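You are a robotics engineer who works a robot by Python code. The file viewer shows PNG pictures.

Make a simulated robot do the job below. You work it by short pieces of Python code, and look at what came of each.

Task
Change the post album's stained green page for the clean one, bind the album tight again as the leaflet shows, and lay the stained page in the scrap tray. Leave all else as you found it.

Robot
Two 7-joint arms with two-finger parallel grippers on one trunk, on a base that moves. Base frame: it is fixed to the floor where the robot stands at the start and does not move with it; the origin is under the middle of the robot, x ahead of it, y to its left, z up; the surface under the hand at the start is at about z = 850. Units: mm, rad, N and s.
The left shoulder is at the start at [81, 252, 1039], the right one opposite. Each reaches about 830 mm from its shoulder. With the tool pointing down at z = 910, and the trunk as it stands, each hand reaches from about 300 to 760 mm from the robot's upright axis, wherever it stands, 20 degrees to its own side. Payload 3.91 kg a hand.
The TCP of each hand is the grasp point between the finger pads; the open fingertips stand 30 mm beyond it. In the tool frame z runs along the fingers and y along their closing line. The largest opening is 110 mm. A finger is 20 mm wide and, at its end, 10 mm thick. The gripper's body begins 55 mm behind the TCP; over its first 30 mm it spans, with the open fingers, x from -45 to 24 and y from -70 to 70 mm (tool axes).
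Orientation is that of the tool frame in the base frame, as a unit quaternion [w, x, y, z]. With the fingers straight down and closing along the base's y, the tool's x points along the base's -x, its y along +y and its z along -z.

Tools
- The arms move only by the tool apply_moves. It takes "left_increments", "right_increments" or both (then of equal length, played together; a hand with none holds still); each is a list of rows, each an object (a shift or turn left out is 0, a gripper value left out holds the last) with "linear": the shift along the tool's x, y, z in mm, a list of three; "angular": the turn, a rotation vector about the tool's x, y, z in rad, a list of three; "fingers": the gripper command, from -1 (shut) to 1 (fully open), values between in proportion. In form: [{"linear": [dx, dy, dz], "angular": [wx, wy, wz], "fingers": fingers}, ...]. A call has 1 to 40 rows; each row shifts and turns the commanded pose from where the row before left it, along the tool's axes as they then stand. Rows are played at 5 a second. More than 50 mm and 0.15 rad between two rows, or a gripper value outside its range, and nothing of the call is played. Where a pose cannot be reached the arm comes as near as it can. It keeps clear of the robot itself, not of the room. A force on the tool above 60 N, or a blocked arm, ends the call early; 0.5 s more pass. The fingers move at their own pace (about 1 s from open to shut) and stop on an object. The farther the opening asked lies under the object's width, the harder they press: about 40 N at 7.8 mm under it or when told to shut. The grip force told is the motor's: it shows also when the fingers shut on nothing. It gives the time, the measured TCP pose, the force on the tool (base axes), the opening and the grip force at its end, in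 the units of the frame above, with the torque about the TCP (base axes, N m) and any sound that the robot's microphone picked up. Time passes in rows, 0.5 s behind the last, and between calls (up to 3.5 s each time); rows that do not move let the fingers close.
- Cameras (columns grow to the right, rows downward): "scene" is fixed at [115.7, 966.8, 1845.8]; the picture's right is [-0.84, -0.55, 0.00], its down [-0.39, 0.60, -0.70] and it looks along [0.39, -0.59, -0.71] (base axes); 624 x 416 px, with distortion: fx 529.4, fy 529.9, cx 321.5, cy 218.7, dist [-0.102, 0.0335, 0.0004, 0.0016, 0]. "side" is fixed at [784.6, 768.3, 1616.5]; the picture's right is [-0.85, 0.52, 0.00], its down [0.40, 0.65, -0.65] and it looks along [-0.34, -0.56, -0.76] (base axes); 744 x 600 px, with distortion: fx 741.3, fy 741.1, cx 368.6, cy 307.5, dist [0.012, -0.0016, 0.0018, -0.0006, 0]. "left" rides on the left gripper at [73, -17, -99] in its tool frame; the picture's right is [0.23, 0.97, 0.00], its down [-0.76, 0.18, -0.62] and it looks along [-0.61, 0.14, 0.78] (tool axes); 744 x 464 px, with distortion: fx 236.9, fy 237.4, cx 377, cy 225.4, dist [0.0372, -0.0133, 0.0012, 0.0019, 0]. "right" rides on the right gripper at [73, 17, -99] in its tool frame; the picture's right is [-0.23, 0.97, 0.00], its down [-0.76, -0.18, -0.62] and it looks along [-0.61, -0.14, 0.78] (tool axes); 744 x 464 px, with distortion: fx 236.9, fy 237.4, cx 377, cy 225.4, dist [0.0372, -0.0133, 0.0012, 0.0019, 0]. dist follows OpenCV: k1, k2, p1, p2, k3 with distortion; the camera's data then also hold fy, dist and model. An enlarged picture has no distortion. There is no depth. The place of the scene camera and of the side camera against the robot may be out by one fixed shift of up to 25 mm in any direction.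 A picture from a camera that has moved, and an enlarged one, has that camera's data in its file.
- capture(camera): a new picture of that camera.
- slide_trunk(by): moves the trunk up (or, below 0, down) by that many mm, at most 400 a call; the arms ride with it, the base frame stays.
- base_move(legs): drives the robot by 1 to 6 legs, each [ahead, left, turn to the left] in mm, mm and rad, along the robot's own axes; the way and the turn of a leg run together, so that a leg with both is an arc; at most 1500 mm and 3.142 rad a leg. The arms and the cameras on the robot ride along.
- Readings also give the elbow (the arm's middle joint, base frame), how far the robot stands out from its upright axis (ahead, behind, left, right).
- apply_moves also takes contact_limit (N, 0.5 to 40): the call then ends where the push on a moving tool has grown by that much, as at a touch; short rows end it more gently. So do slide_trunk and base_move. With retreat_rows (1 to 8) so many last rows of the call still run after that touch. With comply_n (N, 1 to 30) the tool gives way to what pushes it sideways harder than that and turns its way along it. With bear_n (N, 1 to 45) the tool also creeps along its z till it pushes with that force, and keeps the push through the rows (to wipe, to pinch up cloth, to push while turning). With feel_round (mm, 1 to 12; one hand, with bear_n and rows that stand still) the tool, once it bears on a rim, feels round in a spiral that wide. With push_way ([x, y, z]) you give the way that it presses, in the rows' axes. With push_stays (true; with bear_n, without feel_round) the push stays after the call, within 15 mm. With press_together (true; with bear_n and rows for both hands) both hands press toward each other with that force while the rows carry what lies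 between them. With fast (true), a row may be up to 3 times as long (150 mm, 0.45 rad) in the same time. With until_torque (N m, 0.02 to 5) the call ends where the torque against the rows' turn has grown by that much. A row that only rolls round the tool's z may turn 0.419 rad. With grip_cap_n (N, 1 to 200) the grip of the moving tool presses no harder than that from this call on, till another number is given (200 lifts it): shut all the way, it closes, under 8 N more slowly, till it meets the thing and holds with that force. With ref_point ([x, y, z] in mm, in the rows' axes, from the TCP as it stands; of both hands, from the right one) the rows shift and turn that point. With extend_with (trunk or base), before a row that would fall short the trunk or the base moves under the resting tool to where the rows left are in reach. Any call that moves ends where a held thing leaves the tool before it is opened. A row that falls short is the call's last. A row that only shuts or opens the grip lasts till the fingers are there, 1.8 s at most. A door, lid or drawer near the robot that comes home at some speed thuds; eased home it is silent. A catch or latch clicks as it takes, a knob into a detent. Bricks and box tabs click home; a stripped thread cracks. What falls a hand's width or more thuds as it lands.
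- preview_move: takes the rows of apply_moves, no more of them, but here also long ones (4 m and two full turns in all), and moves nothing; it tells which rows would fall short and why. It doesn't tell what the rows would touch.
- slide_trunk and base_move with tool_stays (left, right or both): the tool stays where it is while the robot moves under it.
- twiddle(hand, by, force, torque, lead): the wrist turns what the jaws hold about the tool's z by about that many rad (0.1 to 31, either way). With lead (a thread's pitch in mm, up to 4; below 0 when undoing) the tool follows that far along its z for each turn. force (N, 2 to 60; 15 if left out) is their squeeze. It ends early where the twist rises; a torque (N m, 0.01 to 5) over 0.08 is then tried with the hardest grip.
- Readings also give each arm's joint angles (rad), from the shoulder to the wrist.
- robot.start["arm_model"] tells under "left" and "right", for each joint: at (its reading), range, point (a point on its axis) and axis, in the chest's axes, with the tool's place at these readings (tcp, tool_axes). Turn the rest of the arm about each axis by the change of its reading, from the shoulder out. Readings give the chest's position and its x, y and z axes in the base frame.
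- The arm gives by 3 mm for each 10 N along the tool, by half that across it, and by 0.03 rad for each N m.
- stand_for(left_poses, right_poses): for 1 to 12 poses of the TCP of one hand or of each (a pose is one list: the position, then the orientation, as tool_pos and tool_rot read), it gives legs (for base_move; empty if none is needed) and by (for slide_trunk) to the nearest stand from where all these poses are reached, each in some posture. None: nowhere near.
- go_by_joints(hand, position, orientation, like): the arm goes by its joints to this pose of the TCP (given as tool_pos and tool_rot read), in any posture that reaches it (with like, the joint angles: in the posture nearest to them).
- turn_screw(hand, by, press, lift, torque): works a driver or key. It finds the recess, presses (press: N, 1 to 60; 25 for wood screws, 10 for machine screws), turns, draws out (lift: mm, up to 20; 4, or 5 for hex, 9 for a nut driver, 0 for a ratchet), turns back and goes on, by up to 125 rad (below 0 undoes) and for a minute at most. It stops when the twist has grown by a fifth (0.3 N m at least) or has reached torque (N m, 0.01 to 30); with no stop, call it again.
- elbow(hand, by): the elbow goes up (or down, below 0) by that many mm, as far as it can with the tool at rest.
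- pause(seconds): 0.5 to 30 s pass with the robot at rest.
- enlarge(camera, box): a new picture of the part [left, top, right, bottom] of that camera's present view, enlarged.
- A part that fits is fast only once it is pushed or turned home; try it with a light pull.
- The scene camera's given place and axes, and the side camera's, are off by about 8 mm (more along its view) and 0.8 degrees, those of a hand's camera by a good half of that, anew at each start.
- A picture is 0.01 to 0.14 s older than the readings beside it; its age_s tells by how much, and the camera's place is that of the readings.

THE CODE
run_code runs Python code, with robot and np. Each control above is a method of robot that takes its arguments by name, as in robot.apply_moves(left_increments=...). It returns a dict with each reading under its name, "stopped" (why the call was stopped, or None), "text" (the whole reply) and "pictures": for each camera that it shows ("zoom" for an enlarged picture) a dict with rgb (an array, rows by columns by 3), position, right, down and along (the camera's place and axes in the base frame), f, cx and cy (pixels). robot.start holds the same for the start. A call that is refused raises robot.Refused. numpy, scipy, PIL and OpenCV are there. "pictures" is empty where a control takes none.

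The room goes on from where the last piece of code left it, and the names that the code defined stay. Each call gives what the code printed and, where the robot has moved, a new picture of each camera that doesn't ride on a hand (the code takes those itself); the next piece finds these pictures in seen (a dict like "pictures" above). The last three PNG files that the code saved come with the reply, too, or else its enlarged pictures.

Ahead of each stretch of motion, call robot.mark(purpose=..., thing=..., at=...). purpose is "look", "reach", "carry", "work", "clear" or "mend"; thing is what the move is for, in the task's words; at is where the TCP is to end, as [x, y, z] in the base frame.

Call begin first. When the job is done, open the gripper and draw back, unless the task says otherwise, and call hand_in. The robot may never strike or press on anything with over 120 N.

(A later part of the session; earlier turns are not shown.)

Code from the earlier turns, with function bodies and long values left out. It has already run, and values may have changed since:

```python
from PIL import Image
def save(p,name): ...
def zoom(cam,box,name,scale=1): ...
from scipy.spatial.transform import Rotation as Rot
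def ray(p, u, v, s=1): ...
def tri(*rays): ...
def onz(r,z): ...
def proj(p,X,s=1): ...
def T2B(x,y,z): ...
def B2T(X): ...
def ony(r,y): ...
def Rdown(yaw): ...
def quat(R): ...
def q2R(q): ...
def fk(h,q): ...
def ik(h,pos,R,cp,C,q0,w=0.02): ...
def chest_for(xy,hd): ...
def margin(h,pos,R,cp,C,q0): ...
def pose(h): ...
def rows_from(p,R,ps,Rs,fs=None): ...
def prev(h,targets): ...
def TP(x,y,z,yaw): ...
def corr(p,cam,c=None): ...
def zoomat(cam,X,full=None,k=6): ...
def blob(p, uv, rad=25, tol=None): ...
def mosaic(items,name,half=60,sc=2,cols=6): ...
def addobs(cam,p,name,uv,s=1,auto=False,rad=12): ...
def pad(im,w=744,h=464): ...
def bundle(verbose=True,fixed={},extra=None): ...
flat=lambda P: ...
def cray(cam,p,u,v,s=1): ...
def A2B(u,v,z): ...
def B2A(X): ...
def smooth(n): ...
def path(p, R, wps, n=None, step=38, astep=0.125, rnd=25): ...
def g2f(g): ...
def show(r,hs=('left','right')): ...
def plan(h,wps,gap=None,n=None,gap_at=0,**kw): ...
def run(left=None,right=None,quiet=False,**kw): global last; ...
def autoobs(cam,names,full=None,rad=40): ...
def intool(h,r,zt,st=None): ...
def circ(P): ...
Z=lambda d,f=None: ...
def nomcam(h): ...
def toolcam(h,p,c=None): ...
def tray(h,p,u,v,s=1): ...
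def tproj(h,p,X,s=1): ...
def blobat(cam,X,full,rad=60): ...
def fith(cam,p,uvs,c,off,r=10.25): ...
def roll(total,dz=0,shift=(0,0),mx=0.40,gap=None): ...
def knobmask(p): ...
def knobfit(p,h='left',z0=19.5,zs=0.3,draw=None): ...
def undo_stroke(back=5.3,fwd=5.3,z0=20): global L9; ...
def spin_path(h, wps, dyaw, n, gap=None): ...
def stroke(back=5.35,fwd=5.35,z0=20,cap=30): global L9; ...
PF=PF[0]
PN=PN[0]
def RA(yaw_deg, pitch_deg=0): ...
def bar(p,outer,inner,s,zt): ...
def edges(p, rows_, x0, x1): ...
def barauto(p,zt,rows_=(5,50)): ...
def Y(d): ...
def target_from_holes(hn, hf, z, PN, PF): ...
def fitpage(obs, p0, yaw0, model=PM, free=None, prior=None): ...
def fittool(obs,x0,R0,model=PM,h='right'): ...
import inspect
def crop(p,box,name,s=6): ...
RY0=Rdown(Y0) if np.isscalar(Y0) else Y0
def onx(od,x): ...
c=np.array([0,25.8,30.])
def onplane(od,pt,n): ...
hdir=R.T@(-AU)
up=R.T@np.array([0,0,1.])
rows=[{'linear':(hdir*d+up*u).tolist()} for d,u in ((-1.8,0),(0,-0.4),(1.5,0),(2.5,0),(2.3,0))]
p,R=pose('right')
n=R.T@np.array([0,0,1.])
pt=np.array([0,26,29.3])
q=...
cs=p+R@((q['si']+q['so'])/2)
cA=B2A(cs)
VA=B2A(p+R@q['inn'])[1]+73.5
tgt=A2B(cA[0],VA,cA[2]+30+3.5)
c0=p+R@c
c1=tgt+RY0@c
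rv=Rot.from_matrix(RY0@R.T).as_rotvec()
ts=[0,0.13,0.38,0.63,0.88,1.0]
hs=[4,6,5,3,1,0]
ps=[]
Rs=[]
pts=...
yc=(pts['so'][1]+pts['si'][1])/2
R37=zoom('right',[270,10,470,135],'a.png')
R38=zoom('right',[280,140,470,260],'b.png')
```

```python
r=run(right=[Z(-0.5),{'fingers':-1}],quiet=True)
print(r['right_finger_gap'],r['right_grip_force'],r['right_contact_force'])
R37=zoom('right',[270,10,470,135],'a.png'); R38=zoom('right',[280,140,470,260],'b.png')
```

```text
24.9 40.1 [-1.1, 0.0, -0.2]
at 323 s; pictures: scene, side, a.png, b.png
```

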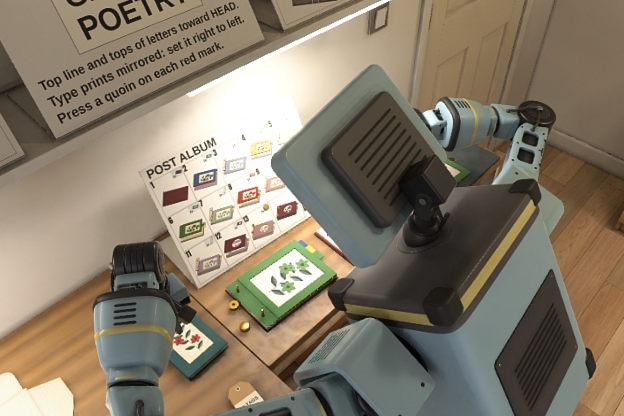

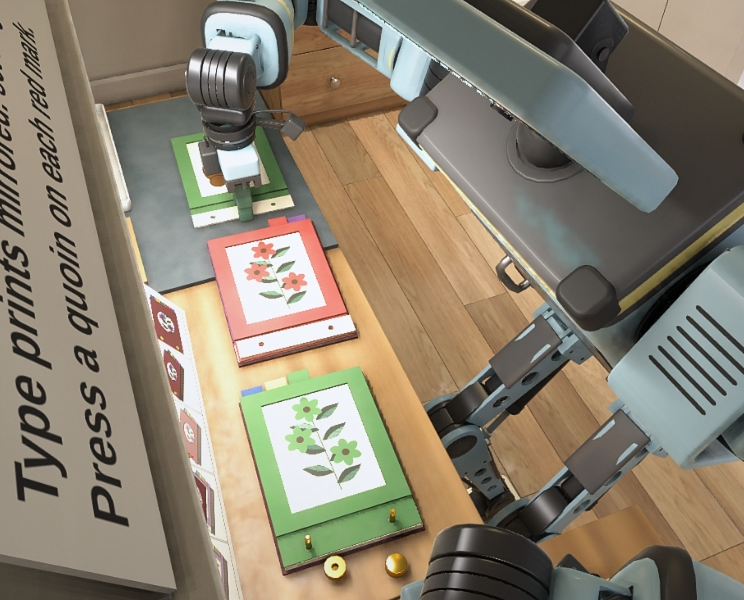

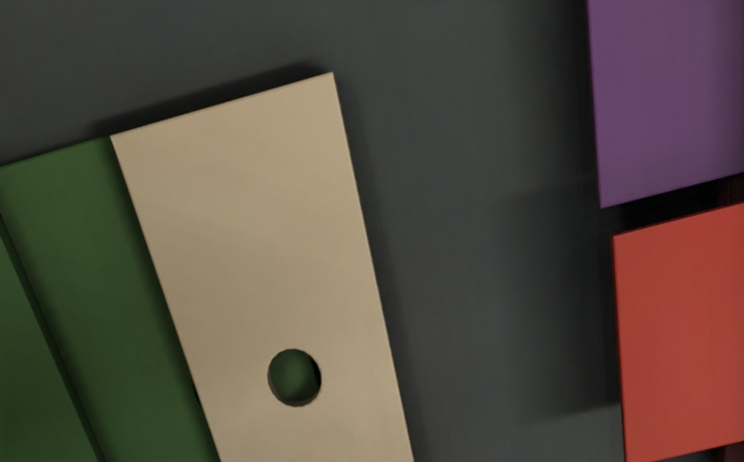

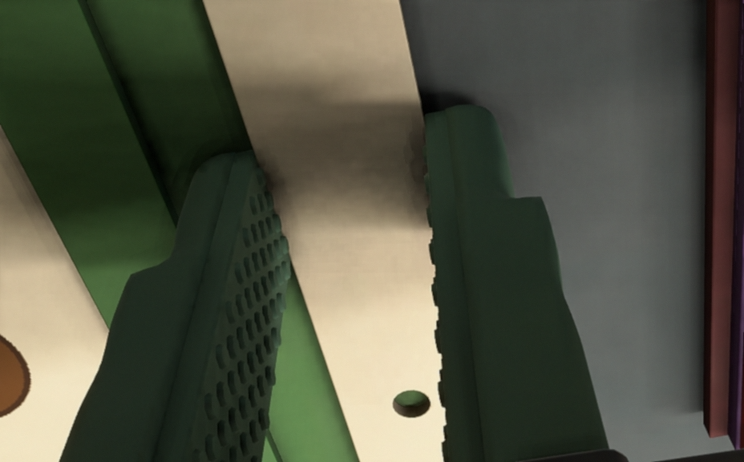

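```python
for zt in (27,27.5,28,28.5):
    HN=onz(tray('right',R37,294.5,377.5),zt); HF=onz(tray('right',R38,411,404),zt); print(zt,HN,HF,np.linalg.norm(HN-HF))
HN=onz(tray('right',R37,294.5,377.5),27.8); HF=onz(tray('right',R38,411,404),27.8)
tp,tR=target_from_holes(HN,HF,922,PN,PF); print(B2A(tp))
p,R=pose('right')
wps=[(np.r_[p[:2],909],R),(A2B(480,76,911),tR),(A2B(280,78,907),tR),(A2B(110,78,907),tR),(A2B(50,78,922),tR),(tp,tR)]
rows=plan('right',wps,rnd=14)
print(len(rows)); print(robot.preview_move(right_increments=rows+[Z(12),Z(12)])['text'])
```

```text
27 [44.03  0.41 27.  ] [-45.21  -0.26  27.  ] 89.24044835951078
27.5 [43.93  0.33 27.5 ] [-45.67  -0.35  27.5 ] 89.59956293415983
28 [43.83  0.25 28.  ] [-46.13  -0.43  28.  ] 89.95867750880889
28.5 [43.72  0.16 28.5 ] [-46.59  -0.52  28.5 ] 90.3177920834579
[ 15.11  77.35 922.  ]
19
every row is in reach
at 323 s; pictures: scene, side
```

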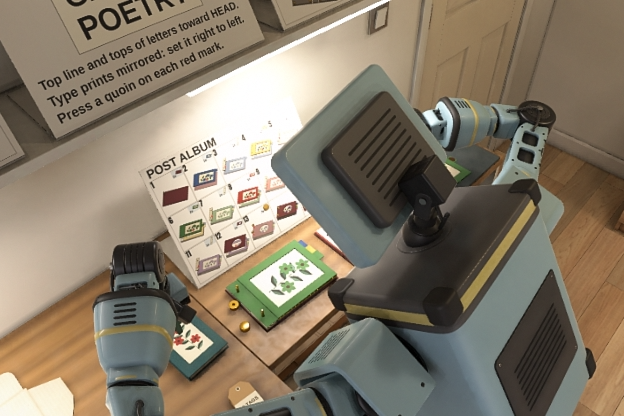

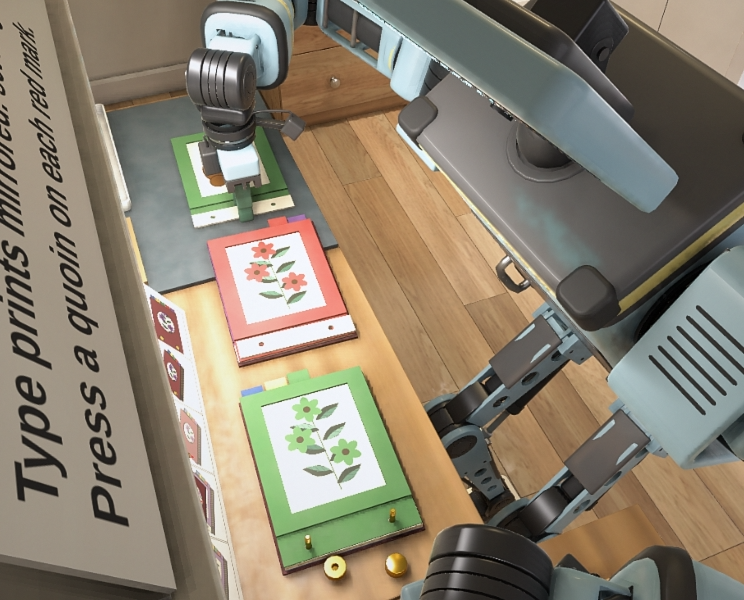

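```python
robot.mark(purpose='carry',thing='spacer',at=tp.tolist())
r=run(right=rows)
R39=zoom('right',[290,50,414,128],'a.png'); R40=zoom('right',[320,185,444,263],'b.png')
S1=zoom('side',[270,470,434,580],'c.png')
```

```text
t 328.0 stopped: None
  right [624.6 478.  923.6] A [ 15.65  75.83 923.6 ] yawA -89.88 tilt [-0.21 -0.14] F [-0.5, 1.1, 0.1] T [0.0, 0.0, 0.04] gap 24.6 grip 40.7 q [ 2.21 -0.23 -1.42  1.28  1.58 -1.72  1.66]
  >> right joints allow a turn about the tool's z of: [1.222, -4.538]
at 328 s; pictures: scene, side, a.png, b.png, c.png
```

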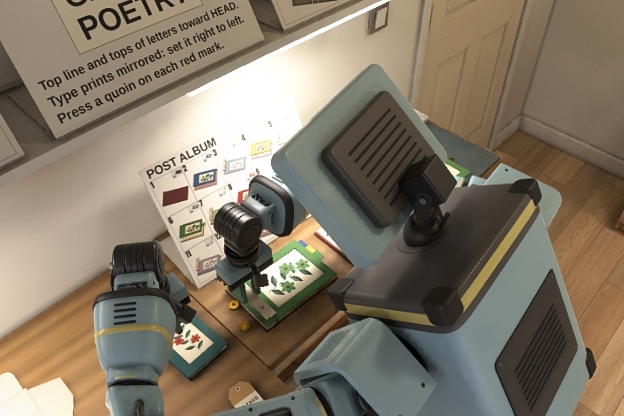

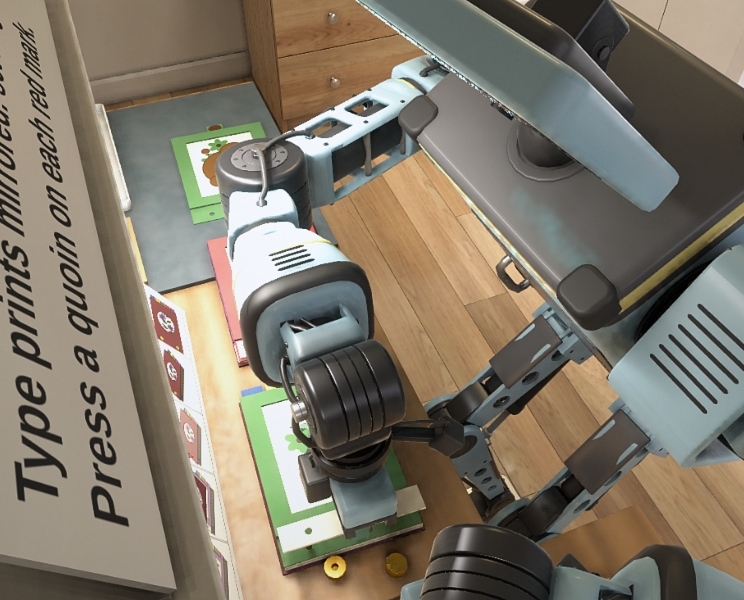

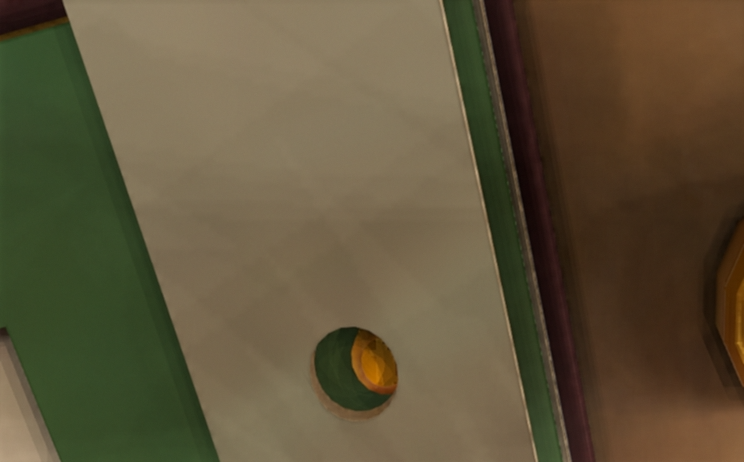

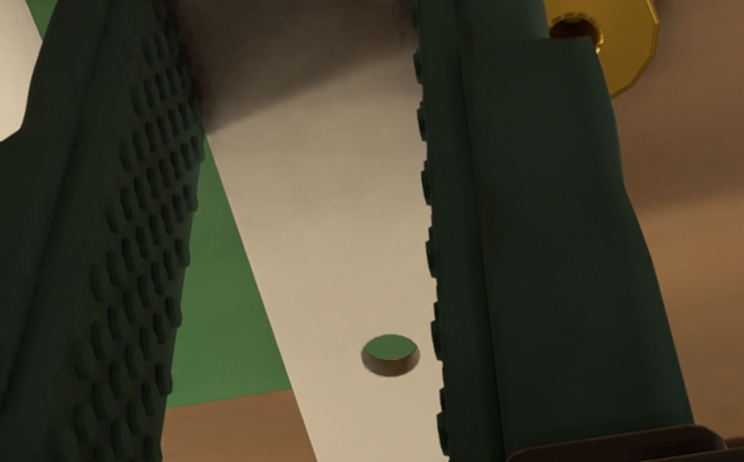

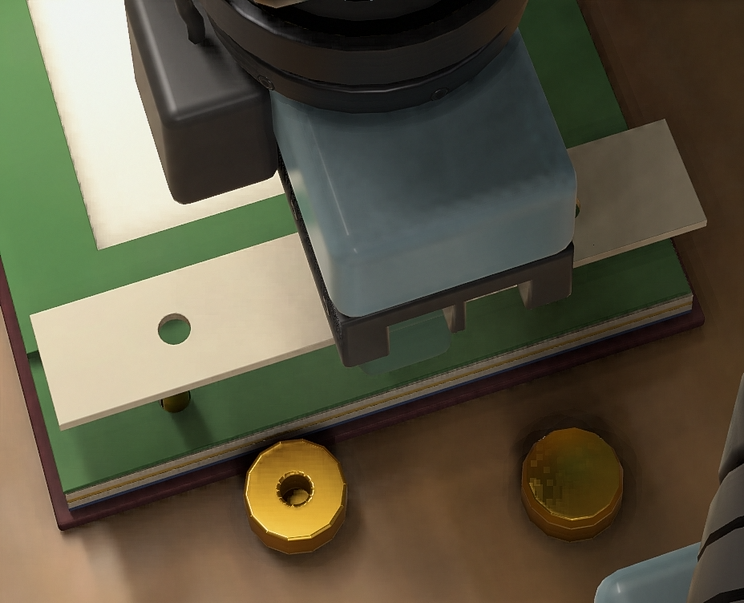

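```python
crop(R39,(295,310,425,430),'a.png',6)
HN=onz(tray('right',R39,354,373),27.8); HF=onz(tray('right',R40,390.5,355),27.8); print(HN,HF)
for zt in (35,36,37): print(onz(tray('right',R39,385.5,357),zt))
for z in (894,895,896):
    print(z,[B2A(onz(cray('side',S1,*uv),z)).round(2).tolist() for uv in [(174,329),(30,315),(60,424),(666,119),(707,220)]])
```

```text
[43.86  0.23 27.8 ] [-45.87  -0.28  27.8 ]
[43.01  2.05 35.  ]
[42.81  1.91 36.  ]
[42.61  1.77 37.  ]
894 [[17.91, 121.44, 894.0], [31.06, 150.36, 894.0], [5.24, 150.3, 894.0], [30.25, 1.75, 894.0], [4.37, 2.0, 894.0]]
895 [[17.47, 121.51, 895.0], [30.6, 150.38, 895.0], [4.82, 150.33, 895.0], [29.79, 1.99, 895.0], [3.94, 2.23, 895.0]]
896 [[17.03, 121.57, 896.0], [30.14, 150.4, 896.0], [4.39, 150.35, 896.0], [29.33, 2.22, 896.0], [3.52, 2.47, 896.0]]
at 328 s; pictures: a.png
```

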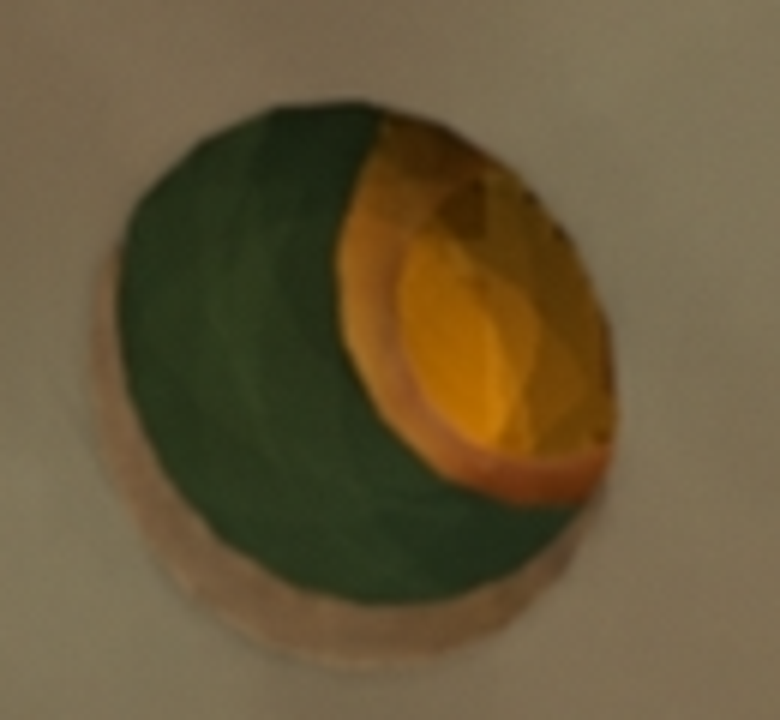

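```python
r=run(right=[{'linear':[-0.9,1.0,1.5]},{'linear':[-0.55,0.65,1.5]}])
R39=zoom('right',[290,50,414,128],'a.png'); crop(R39,(295,310,425,430),'a.png',6)
S1=zoom('side',[270,470,434,580],'c.png')
```

```text
t 328.7 stopped: None
  right [627.4 478.3 919.5] A [ 14.74  78.5  919.5 ] yawA -90.00 tilt [-0.32 -0.27] F [-0.4, 0.2, -0.2] T [0.0, 0.0, 0.0] gap 24.6 grip 39.8 q [ 2.15 -0.24 -1.38  1.26  1.52 -1.75  1.65]
  >> right joints allow a turn about the tool's z of: [1.222, -0.524]
at 329 s; pictures: scene, side, a.png, c.png
```

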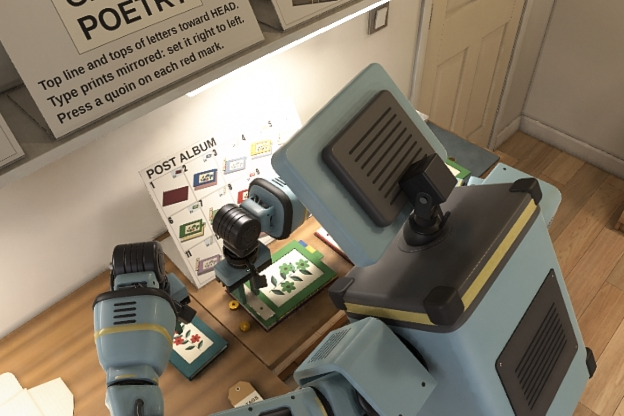

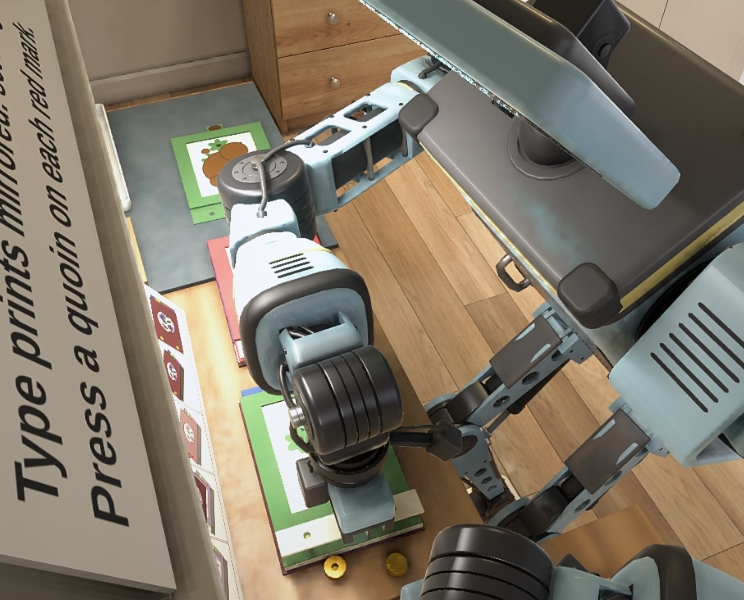

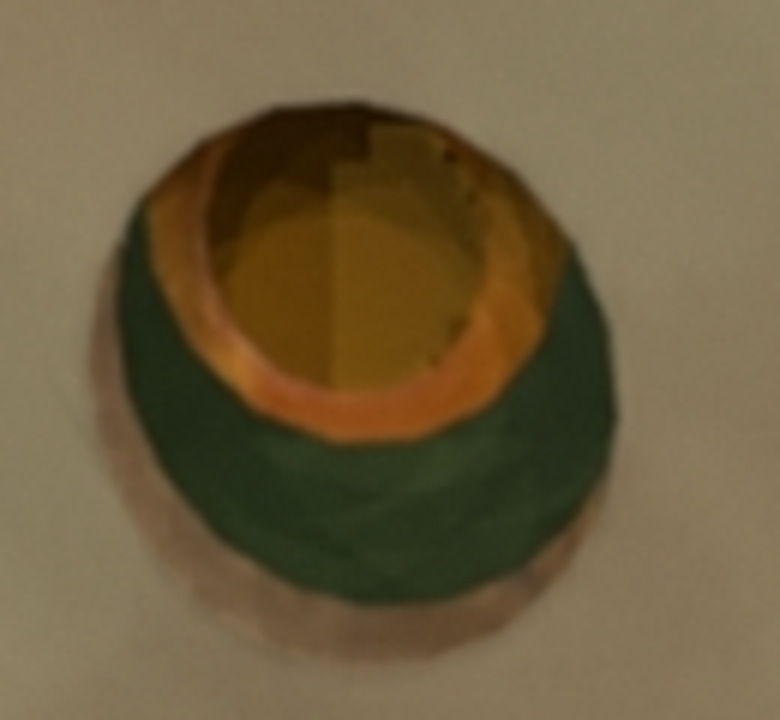

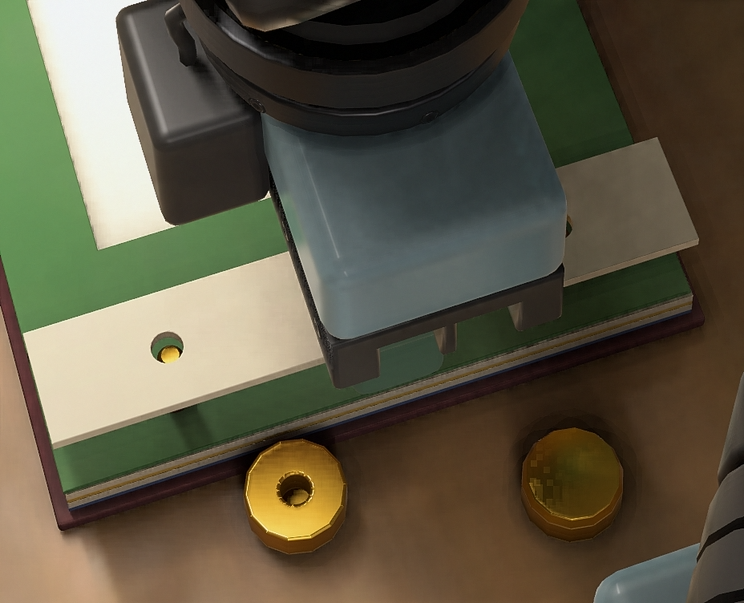

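```python
d=(onz(tray('right',R39,352.7,350.8),32)-HN)[:2]; print(d)
print(B2A(onz(cray('side',S1,167,348),892)))
d=d*0.8
rows=[{'linear':[float(d[0]),float(d[1]),0.3]},Z(0.7),Z(1.0),Z(1.5),Z(2.0)]+[Z(4)]*3+[Z(2),Z(1.5),Z(1.0),Z(1.0)]
r=run(right=rows,contact_limit=7,comply_n=1.5)
R39=zoom('right',[290,50,414,128],'a.png')
S1=zoom('side',[270,470,434,580],'c.png')
```

```text
[ 0.81 -0.29]
[ 15.11 123.93 892.  ]
t 331.1 stopped: stopped in row 10 (right hand): the force on the tool changed by as much as was asked; the commanded pose now lies on the row's line, as far along as the tool got
  right [626.1 479.1 904.7] A [ 14.25  77.05 904.7 ] yawA -90.00 tilt [-0.15  0.33] F [0.7, 0.5, -0.2] T [0.01, 0.0, -0.04] gap 24.6 grip 39.7 q [ 2.13 -0.24 -1.4   1.28  1.5  -1.73  1.66]
  >> right joints allow a turn about the tool's z of: [1.222, -4.538]
  >> stopped in row 10 (right hand): the force on the tool changed by as much as was asked; the commanded pose now lies on the row's line, as far along as the tool got
at 331 s; pictures: scene, side, a.png, c.png
```

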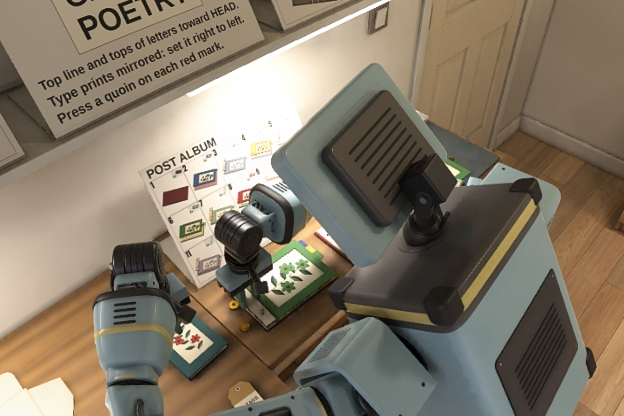

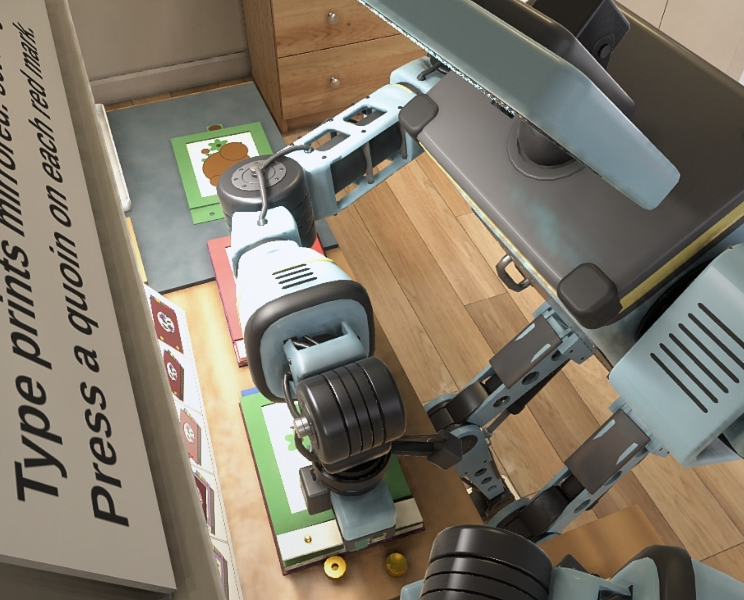

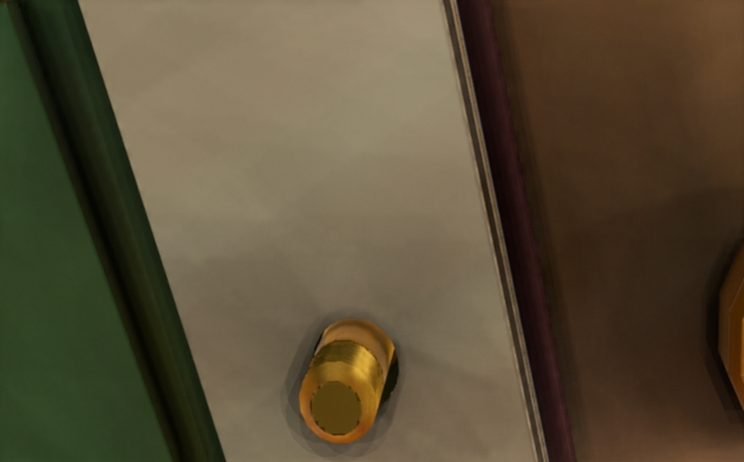

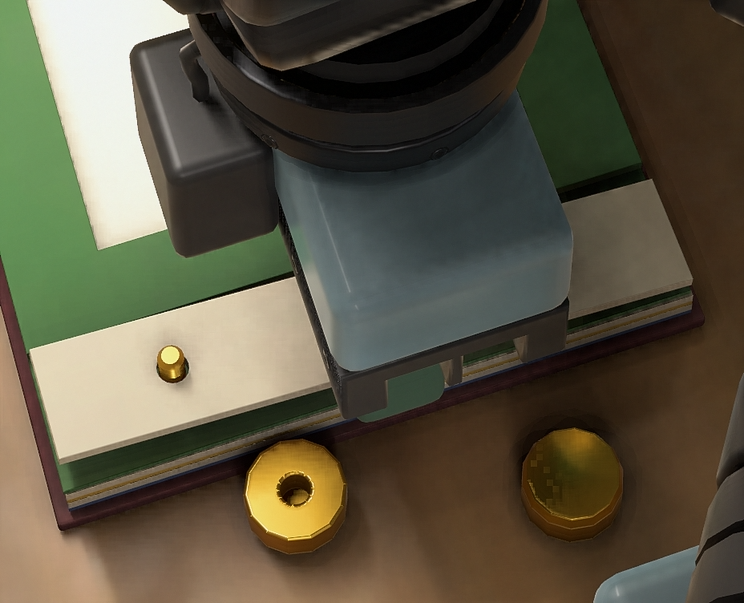

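```python
rows=[{'linear':[0.2,-0.1,1.0]},Z(1.5),Z(1.5),Z(1.5),Z(1.0)]
r=run(right=rows,contact_limit=7,comply_n=1.0)
R39=zoom('right',[290,50,414,128],'a.png')
S1=zoom('side',[270,470,434,580],'c.png')
```

```text
t 332.6 stopped: stopped in row 5 (right hand): the force on the tool changed by as much as was asked; the commanded pose now lies on the row's line, as far along as the tool got
  right [626.6 478.8 901.7] A [ 14.43  77.61 901.7 ] yawA -90.00 tilt [-0.2   0.78] F [-0.5, 0.3, -0.8] T [-0.01, -0.01, 0.02] gap 24.6 grip 39.8 q [ 2.13 -0.24 -1.4   1.29  1.49 -1.73  1.67]
  >> right joints allow a turn about the tool's z of: [1.222, -4.538]
  >> stopped in row 5 (right hand): the force on the tool changed by as much as was asked; the commanded pose now lies on the row's line, as far along as the tool got
at 333 s; pictures: scene, side, a.png, c.png
```

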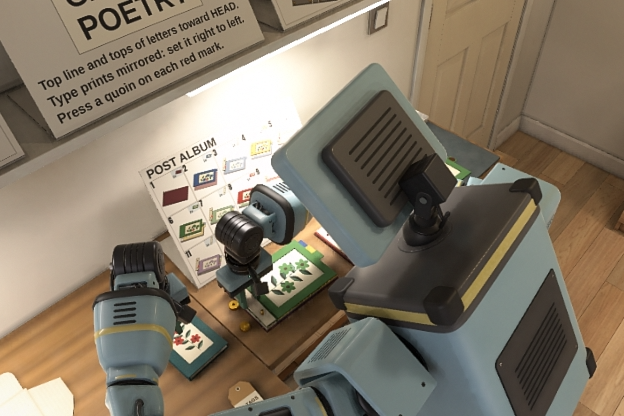

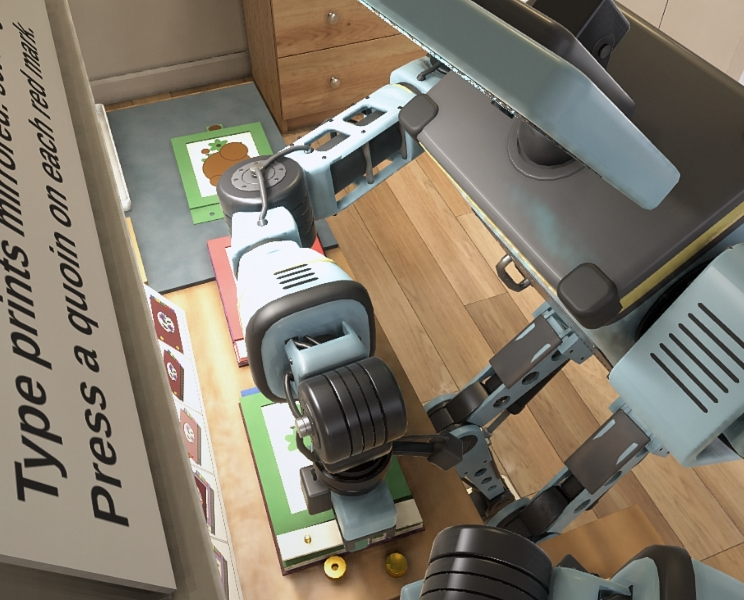

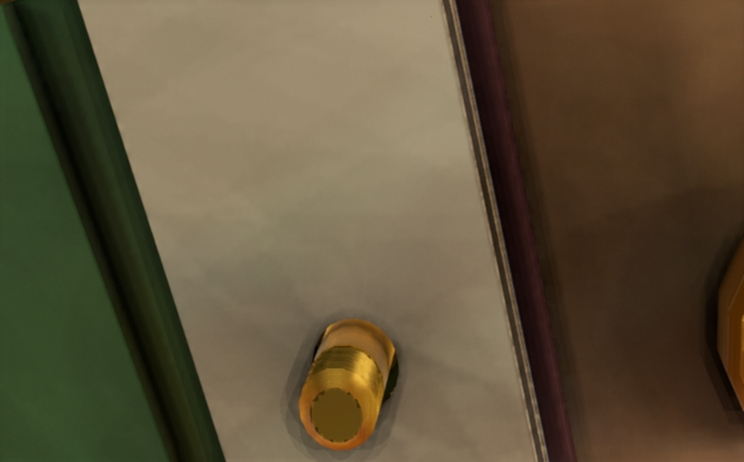

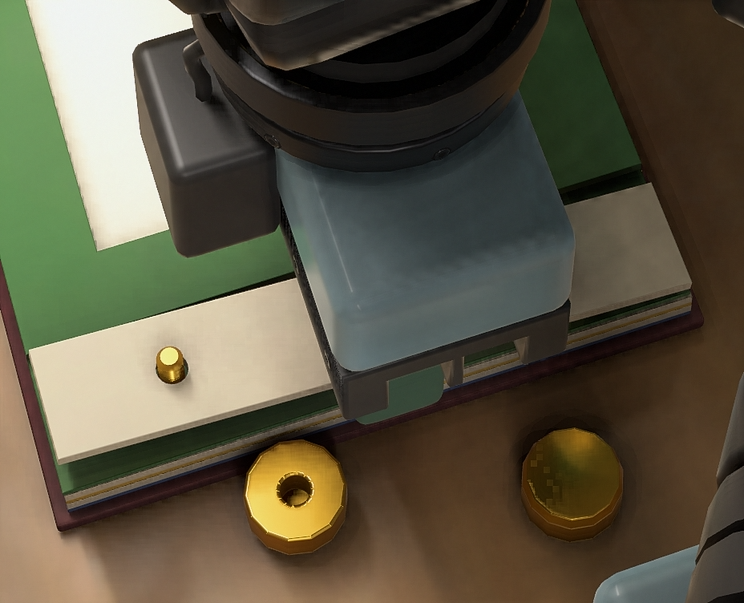

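```python
p,R=pose('right')
robot.mark(purpose='clear',thing='spacer',at=p.tolist())
r=run(right=[{'fingers':g2f(33)}])
R39=zoom('right',[290,50,414,128],'a.png'); R40=zoom('right',[320,185,444,263],'b.png')
S1=zoom('side',[270,470,434,580],'c.png')
```

```text
t 333.1 stopped: None
  right [626.7 478.8 901.7] A [ 14.41  77.71 901.7 ] yawA -90.00 tilt [-0.2   0.78] F [0.1, -0.1, 0.3] T [0.01, 0.0, 0.01] gap 32.7 grip 0.1 q [ 2.13 -0.24 -1.4   1.29  1.49 -1.73  1.66]
  >> right joints allow a turn about the tool's z of: [1.222, -4.538]
at 333 s; pictures: scene, side, a.png, b.png, c.png
```

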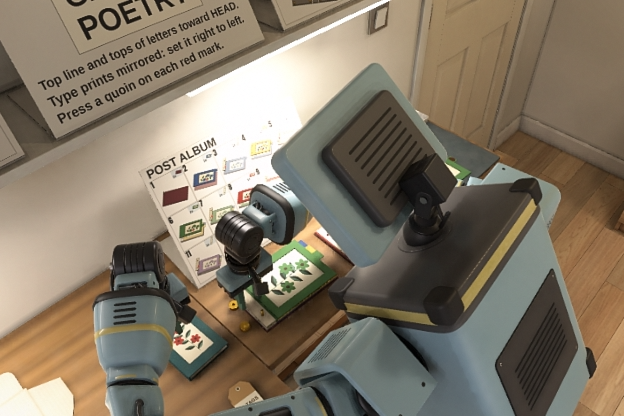

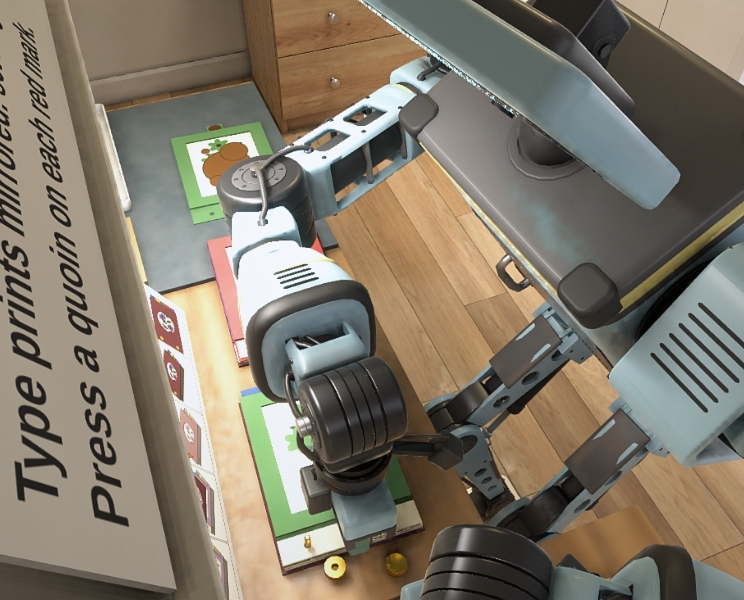

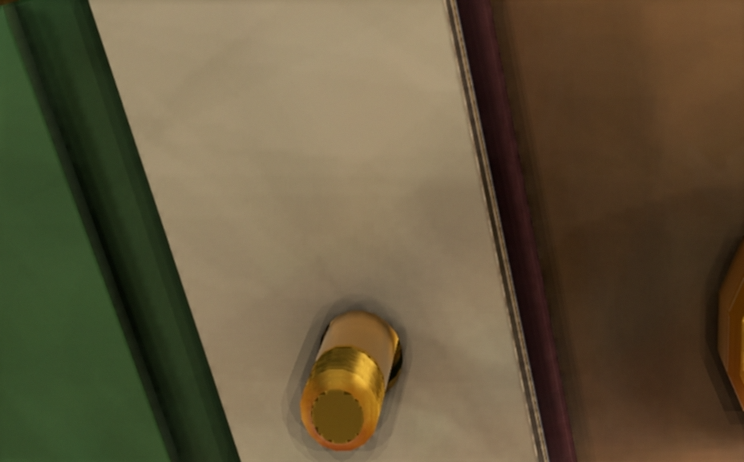

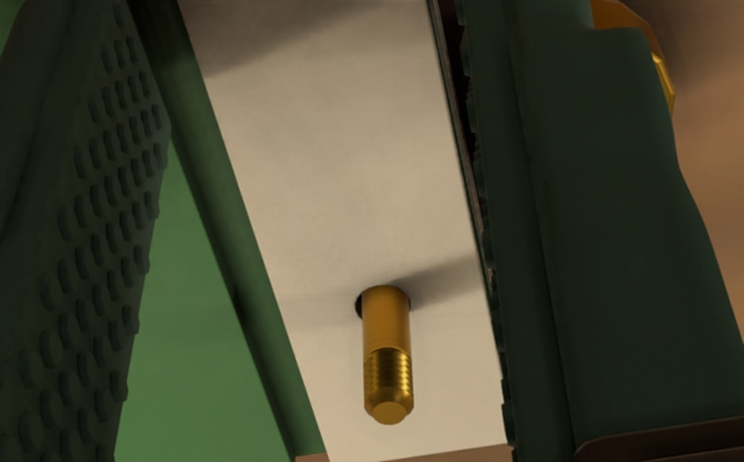

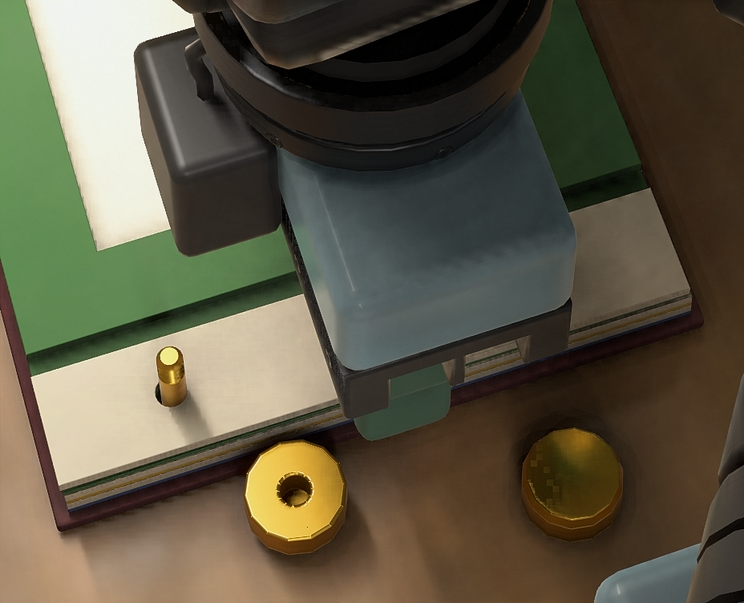

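```python
RR=RA(-0.6,2.6); gr=A2B(362.8,129.4,895.4); hv=gr-RR[:,2]*12
p,R=pose('right')
wps=[(A2B(18,78,916),RY0),(A2B(70,85,922),RY0),(A2B(330,125,918),RR),(hv,RR)]
rows=plan('right',wps,gap=30,gap_at=3,astep=0.14,step=42,rnd=14)
print(len(rows),robot.preview_move(right_increments=rows)['text'])
robot.mark(purpose='reach',thing='red page with its spacer',at=gr.tolist())
r=run(right=rows)
R41=zoom('right',[305,150,445,260],'a.png'); R42=zoom('right',[130,215,430,355],'b.png')
S3=zoom('side',[225,295,365,380],'c.png')
```

```text
18 every row is in reach
t 337.2 stopped: None
  right [599.5 130.1 907.7] A [360.51 128.12 907.7 ] yawA -0.73 tilt [ 2.56 -0.3 ] F [0.1, -0.6, 0.9] T [-0.03, 0.0, 0.02] gap 30.0 grip 0.0 q [ 2.19  0.79 -1.41  2.08  1.68 -1.76 -0.12]
  >> right joints allow a turn about the tool's z of: [3.142, -2.793]
at 337 s; pictures: scene, side, a.png, b.png, c.png
```

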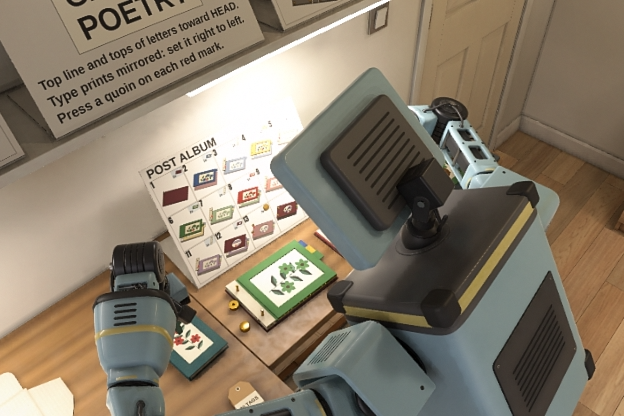

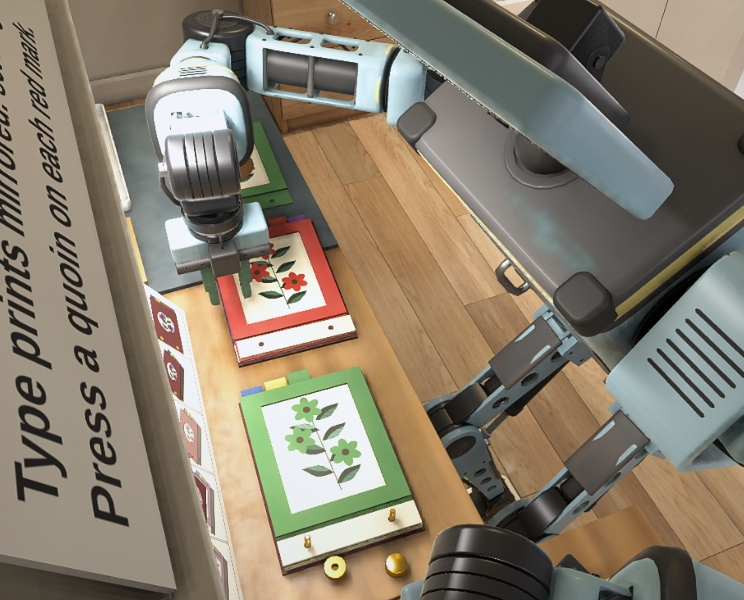

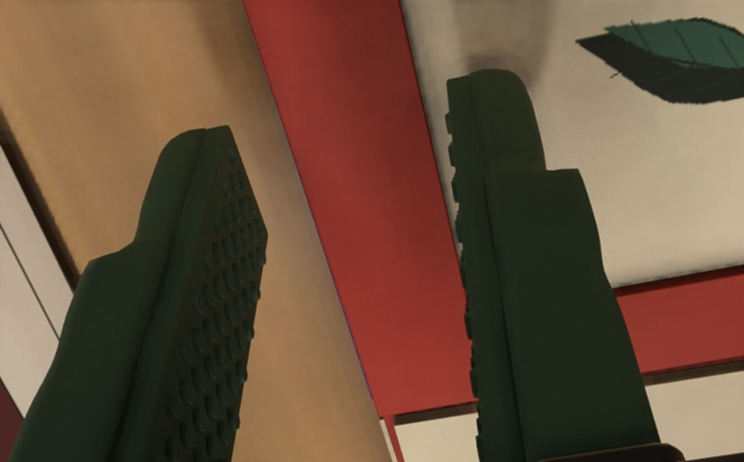

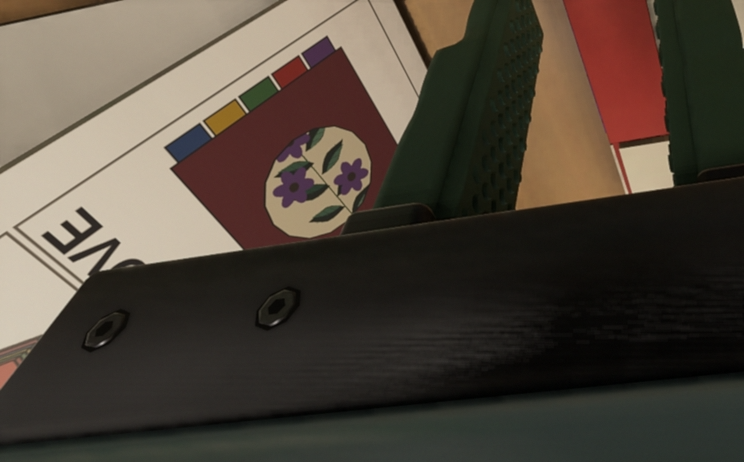

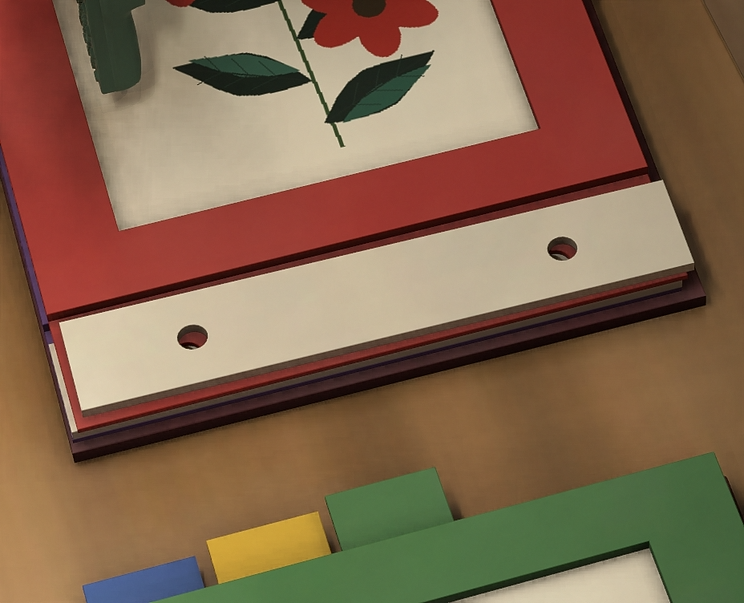

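```python
S4=zoom('side',[222,315,292,371],'a.png'); S5=zoom('side',[305,298,375,354],'b.png')
zs=lambda U: 850+ (863.9-850) + (U-264)*np.tan(np.radians(2.5))
for n,uv in dict(sp_fs=(82,410),sp_ff=(60,322),sp_nf=(662,181),sp_ns=(694,263),hf=(192,337),hn=(562,248),fr_f=(48,315),fr_n=(648,167),w_f=(118,231),w_n=(538,128)).items():
    P_=onz(cray('side',S3,*uv),865); z=zs(B2A(P_)[0]); print(n,B2A(onz(cray('side',S3,*uv),z)))
for n,uv in dict(pf=(77,431),pn=(687,277)).items():
    print(n,B2A(onz(cray('side',S3,*uv),zs(264)-3)))
```

```text
sp_fs [270.95 138.12 864.18]
sp_ff [296.86 137.52 865.35]
sp_nf [293.09  -9.37 865.18]
sp_ns [267.38  -9.07 864.01]
hf [283.17 109.22 864.73]
hn [281.28  19.47 864.64]
fr_f [299.69 139.74 865.48]
fr_n [298.19  -7.45 865.41]
w_f [318.67 118.62 866.34]
w_n [317.87  14.41 866.3 ]
pf [267.93 140.38 860.9 ]
pn [266.24  -6.91 860.9 ]
at 337 s; pictures: a.png, b.png
```

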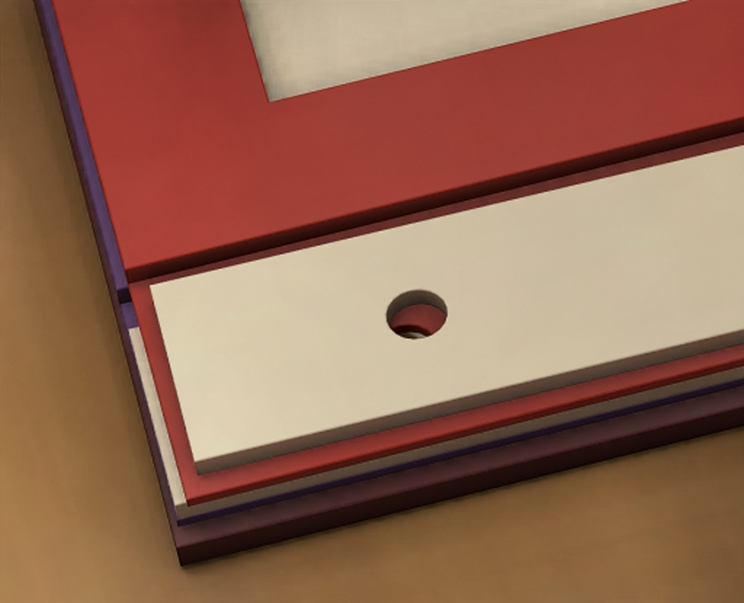

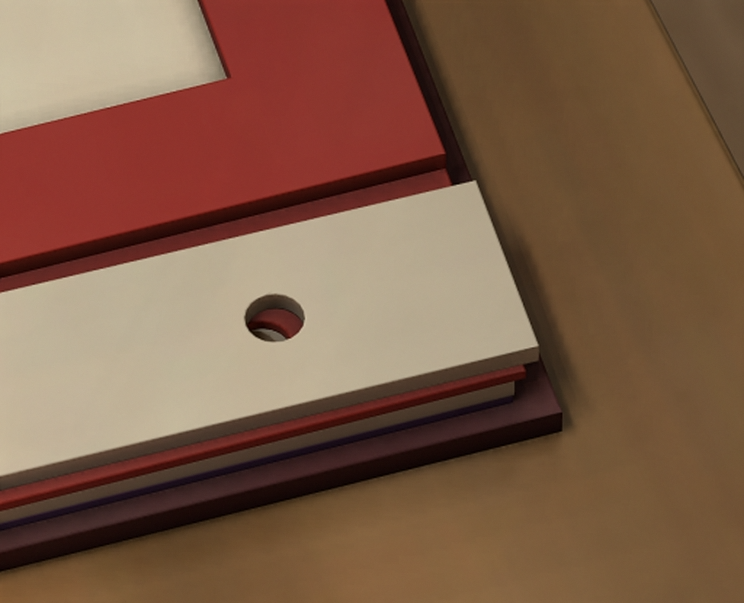

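```python
print(B2A(T2B(632,207,850)),B2A(T2B(664,627,850)))
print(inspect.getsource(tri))
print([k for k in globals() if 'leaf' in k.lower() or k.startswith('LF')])
C2=zoom('scene',[120,90,340,300],'a.png'); 
Rp=RA(-0.6,2.5)
print(prev('right',[(A2B(284,152,899),Rp),(A2B(284,142,893),Rp),(A2B(281,60,899),Rp),(A2B(279,-31,899),Rp),(A2B(279,-31,892),Rp),(A2B(279,-18,892),Rp)]))
Image.fromarray(robot.capture(camera='right')['pictures']['right']['rgb']).resize((1116,696)).save('b.png')
```

```text
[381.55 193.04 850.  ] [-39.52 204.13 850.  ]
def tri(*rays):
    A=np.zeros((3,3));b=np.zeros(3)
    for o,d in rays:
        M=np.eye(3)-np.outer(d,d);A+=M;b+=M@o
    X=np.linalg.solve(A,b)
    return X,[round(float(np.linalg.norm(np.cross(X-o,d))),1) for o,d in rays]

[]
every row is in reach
at 337 s; pictures: scene, side, a.png, b.png
```

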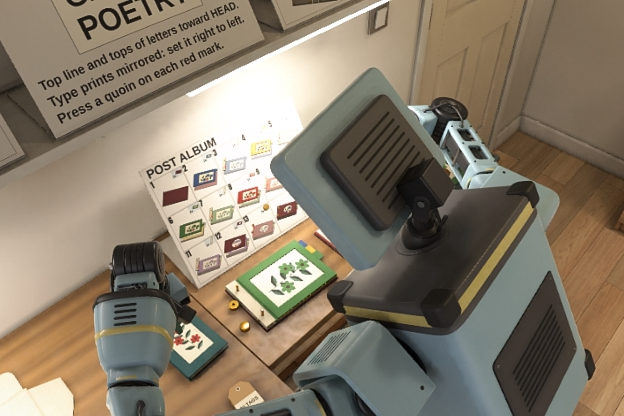

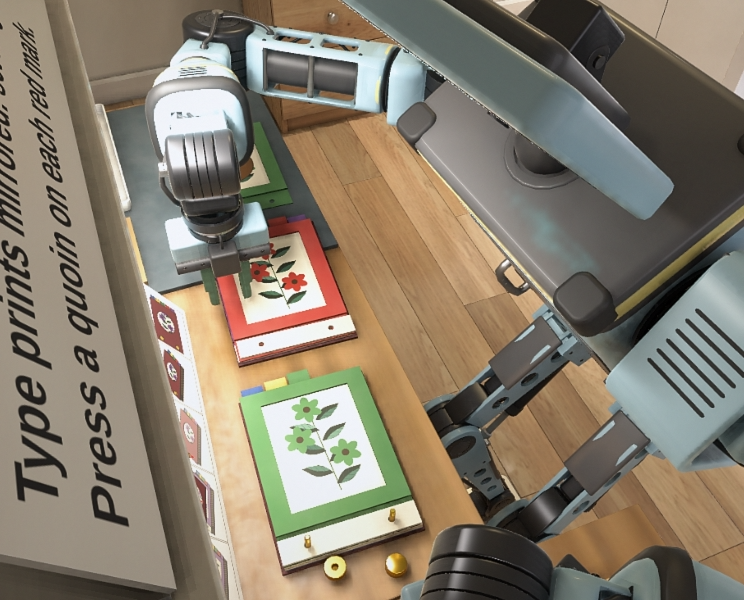

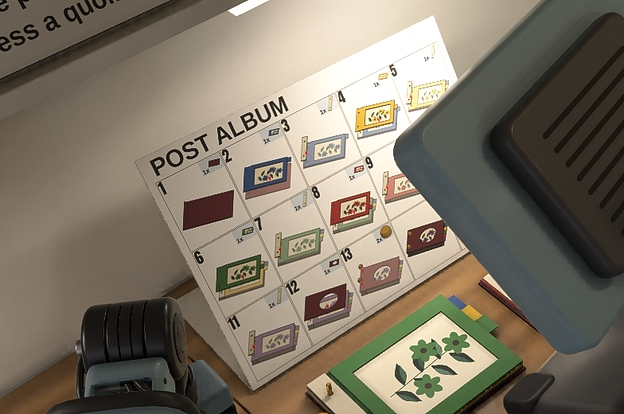

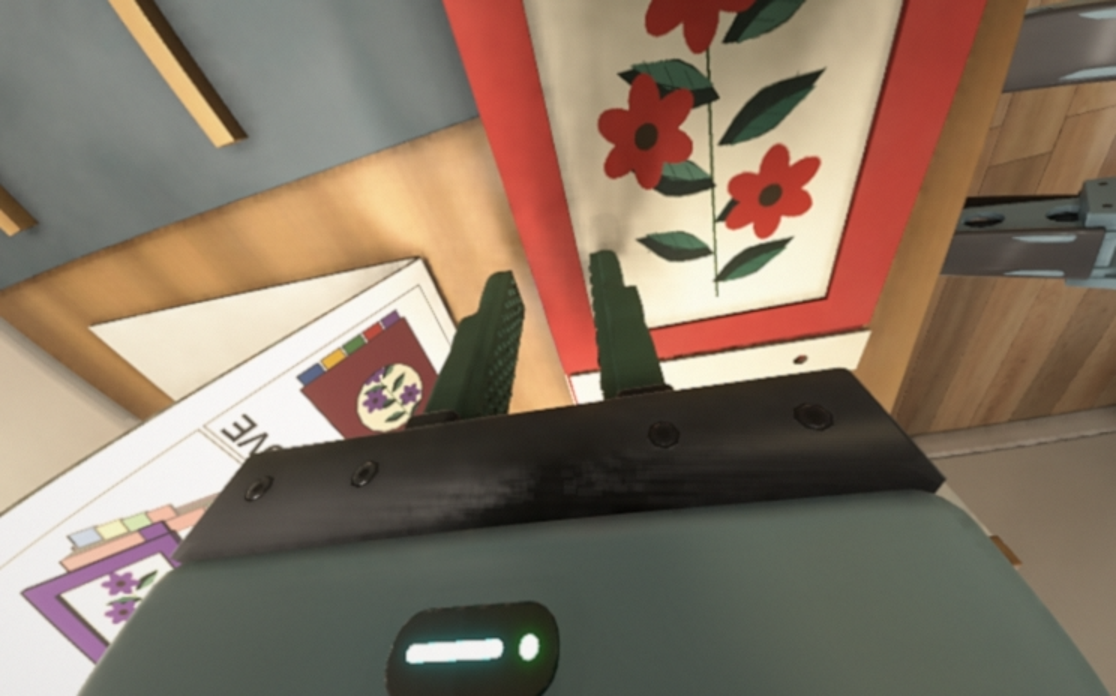

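```python
b0=T2B(664,627,850); b1=T2B(632,207,850); e=(b1-b0)/np.linalg.norm(b1-b0)
t0=onplane(cray('scene',C2,136,166),b0,e); t1=onplane(cray('scene',C2,433,14),b1,e)
print(B2A(t0),B2A(t1),B2A(onz(cray('scene',C2,253,392),850)))
```

```text
[ -35.39  361.03 1098.55] [ 385.62  347.42 1110.03] [-42.76 200.96 850.  ]
at 337 s; pictures: none, as the robot has not moved
```

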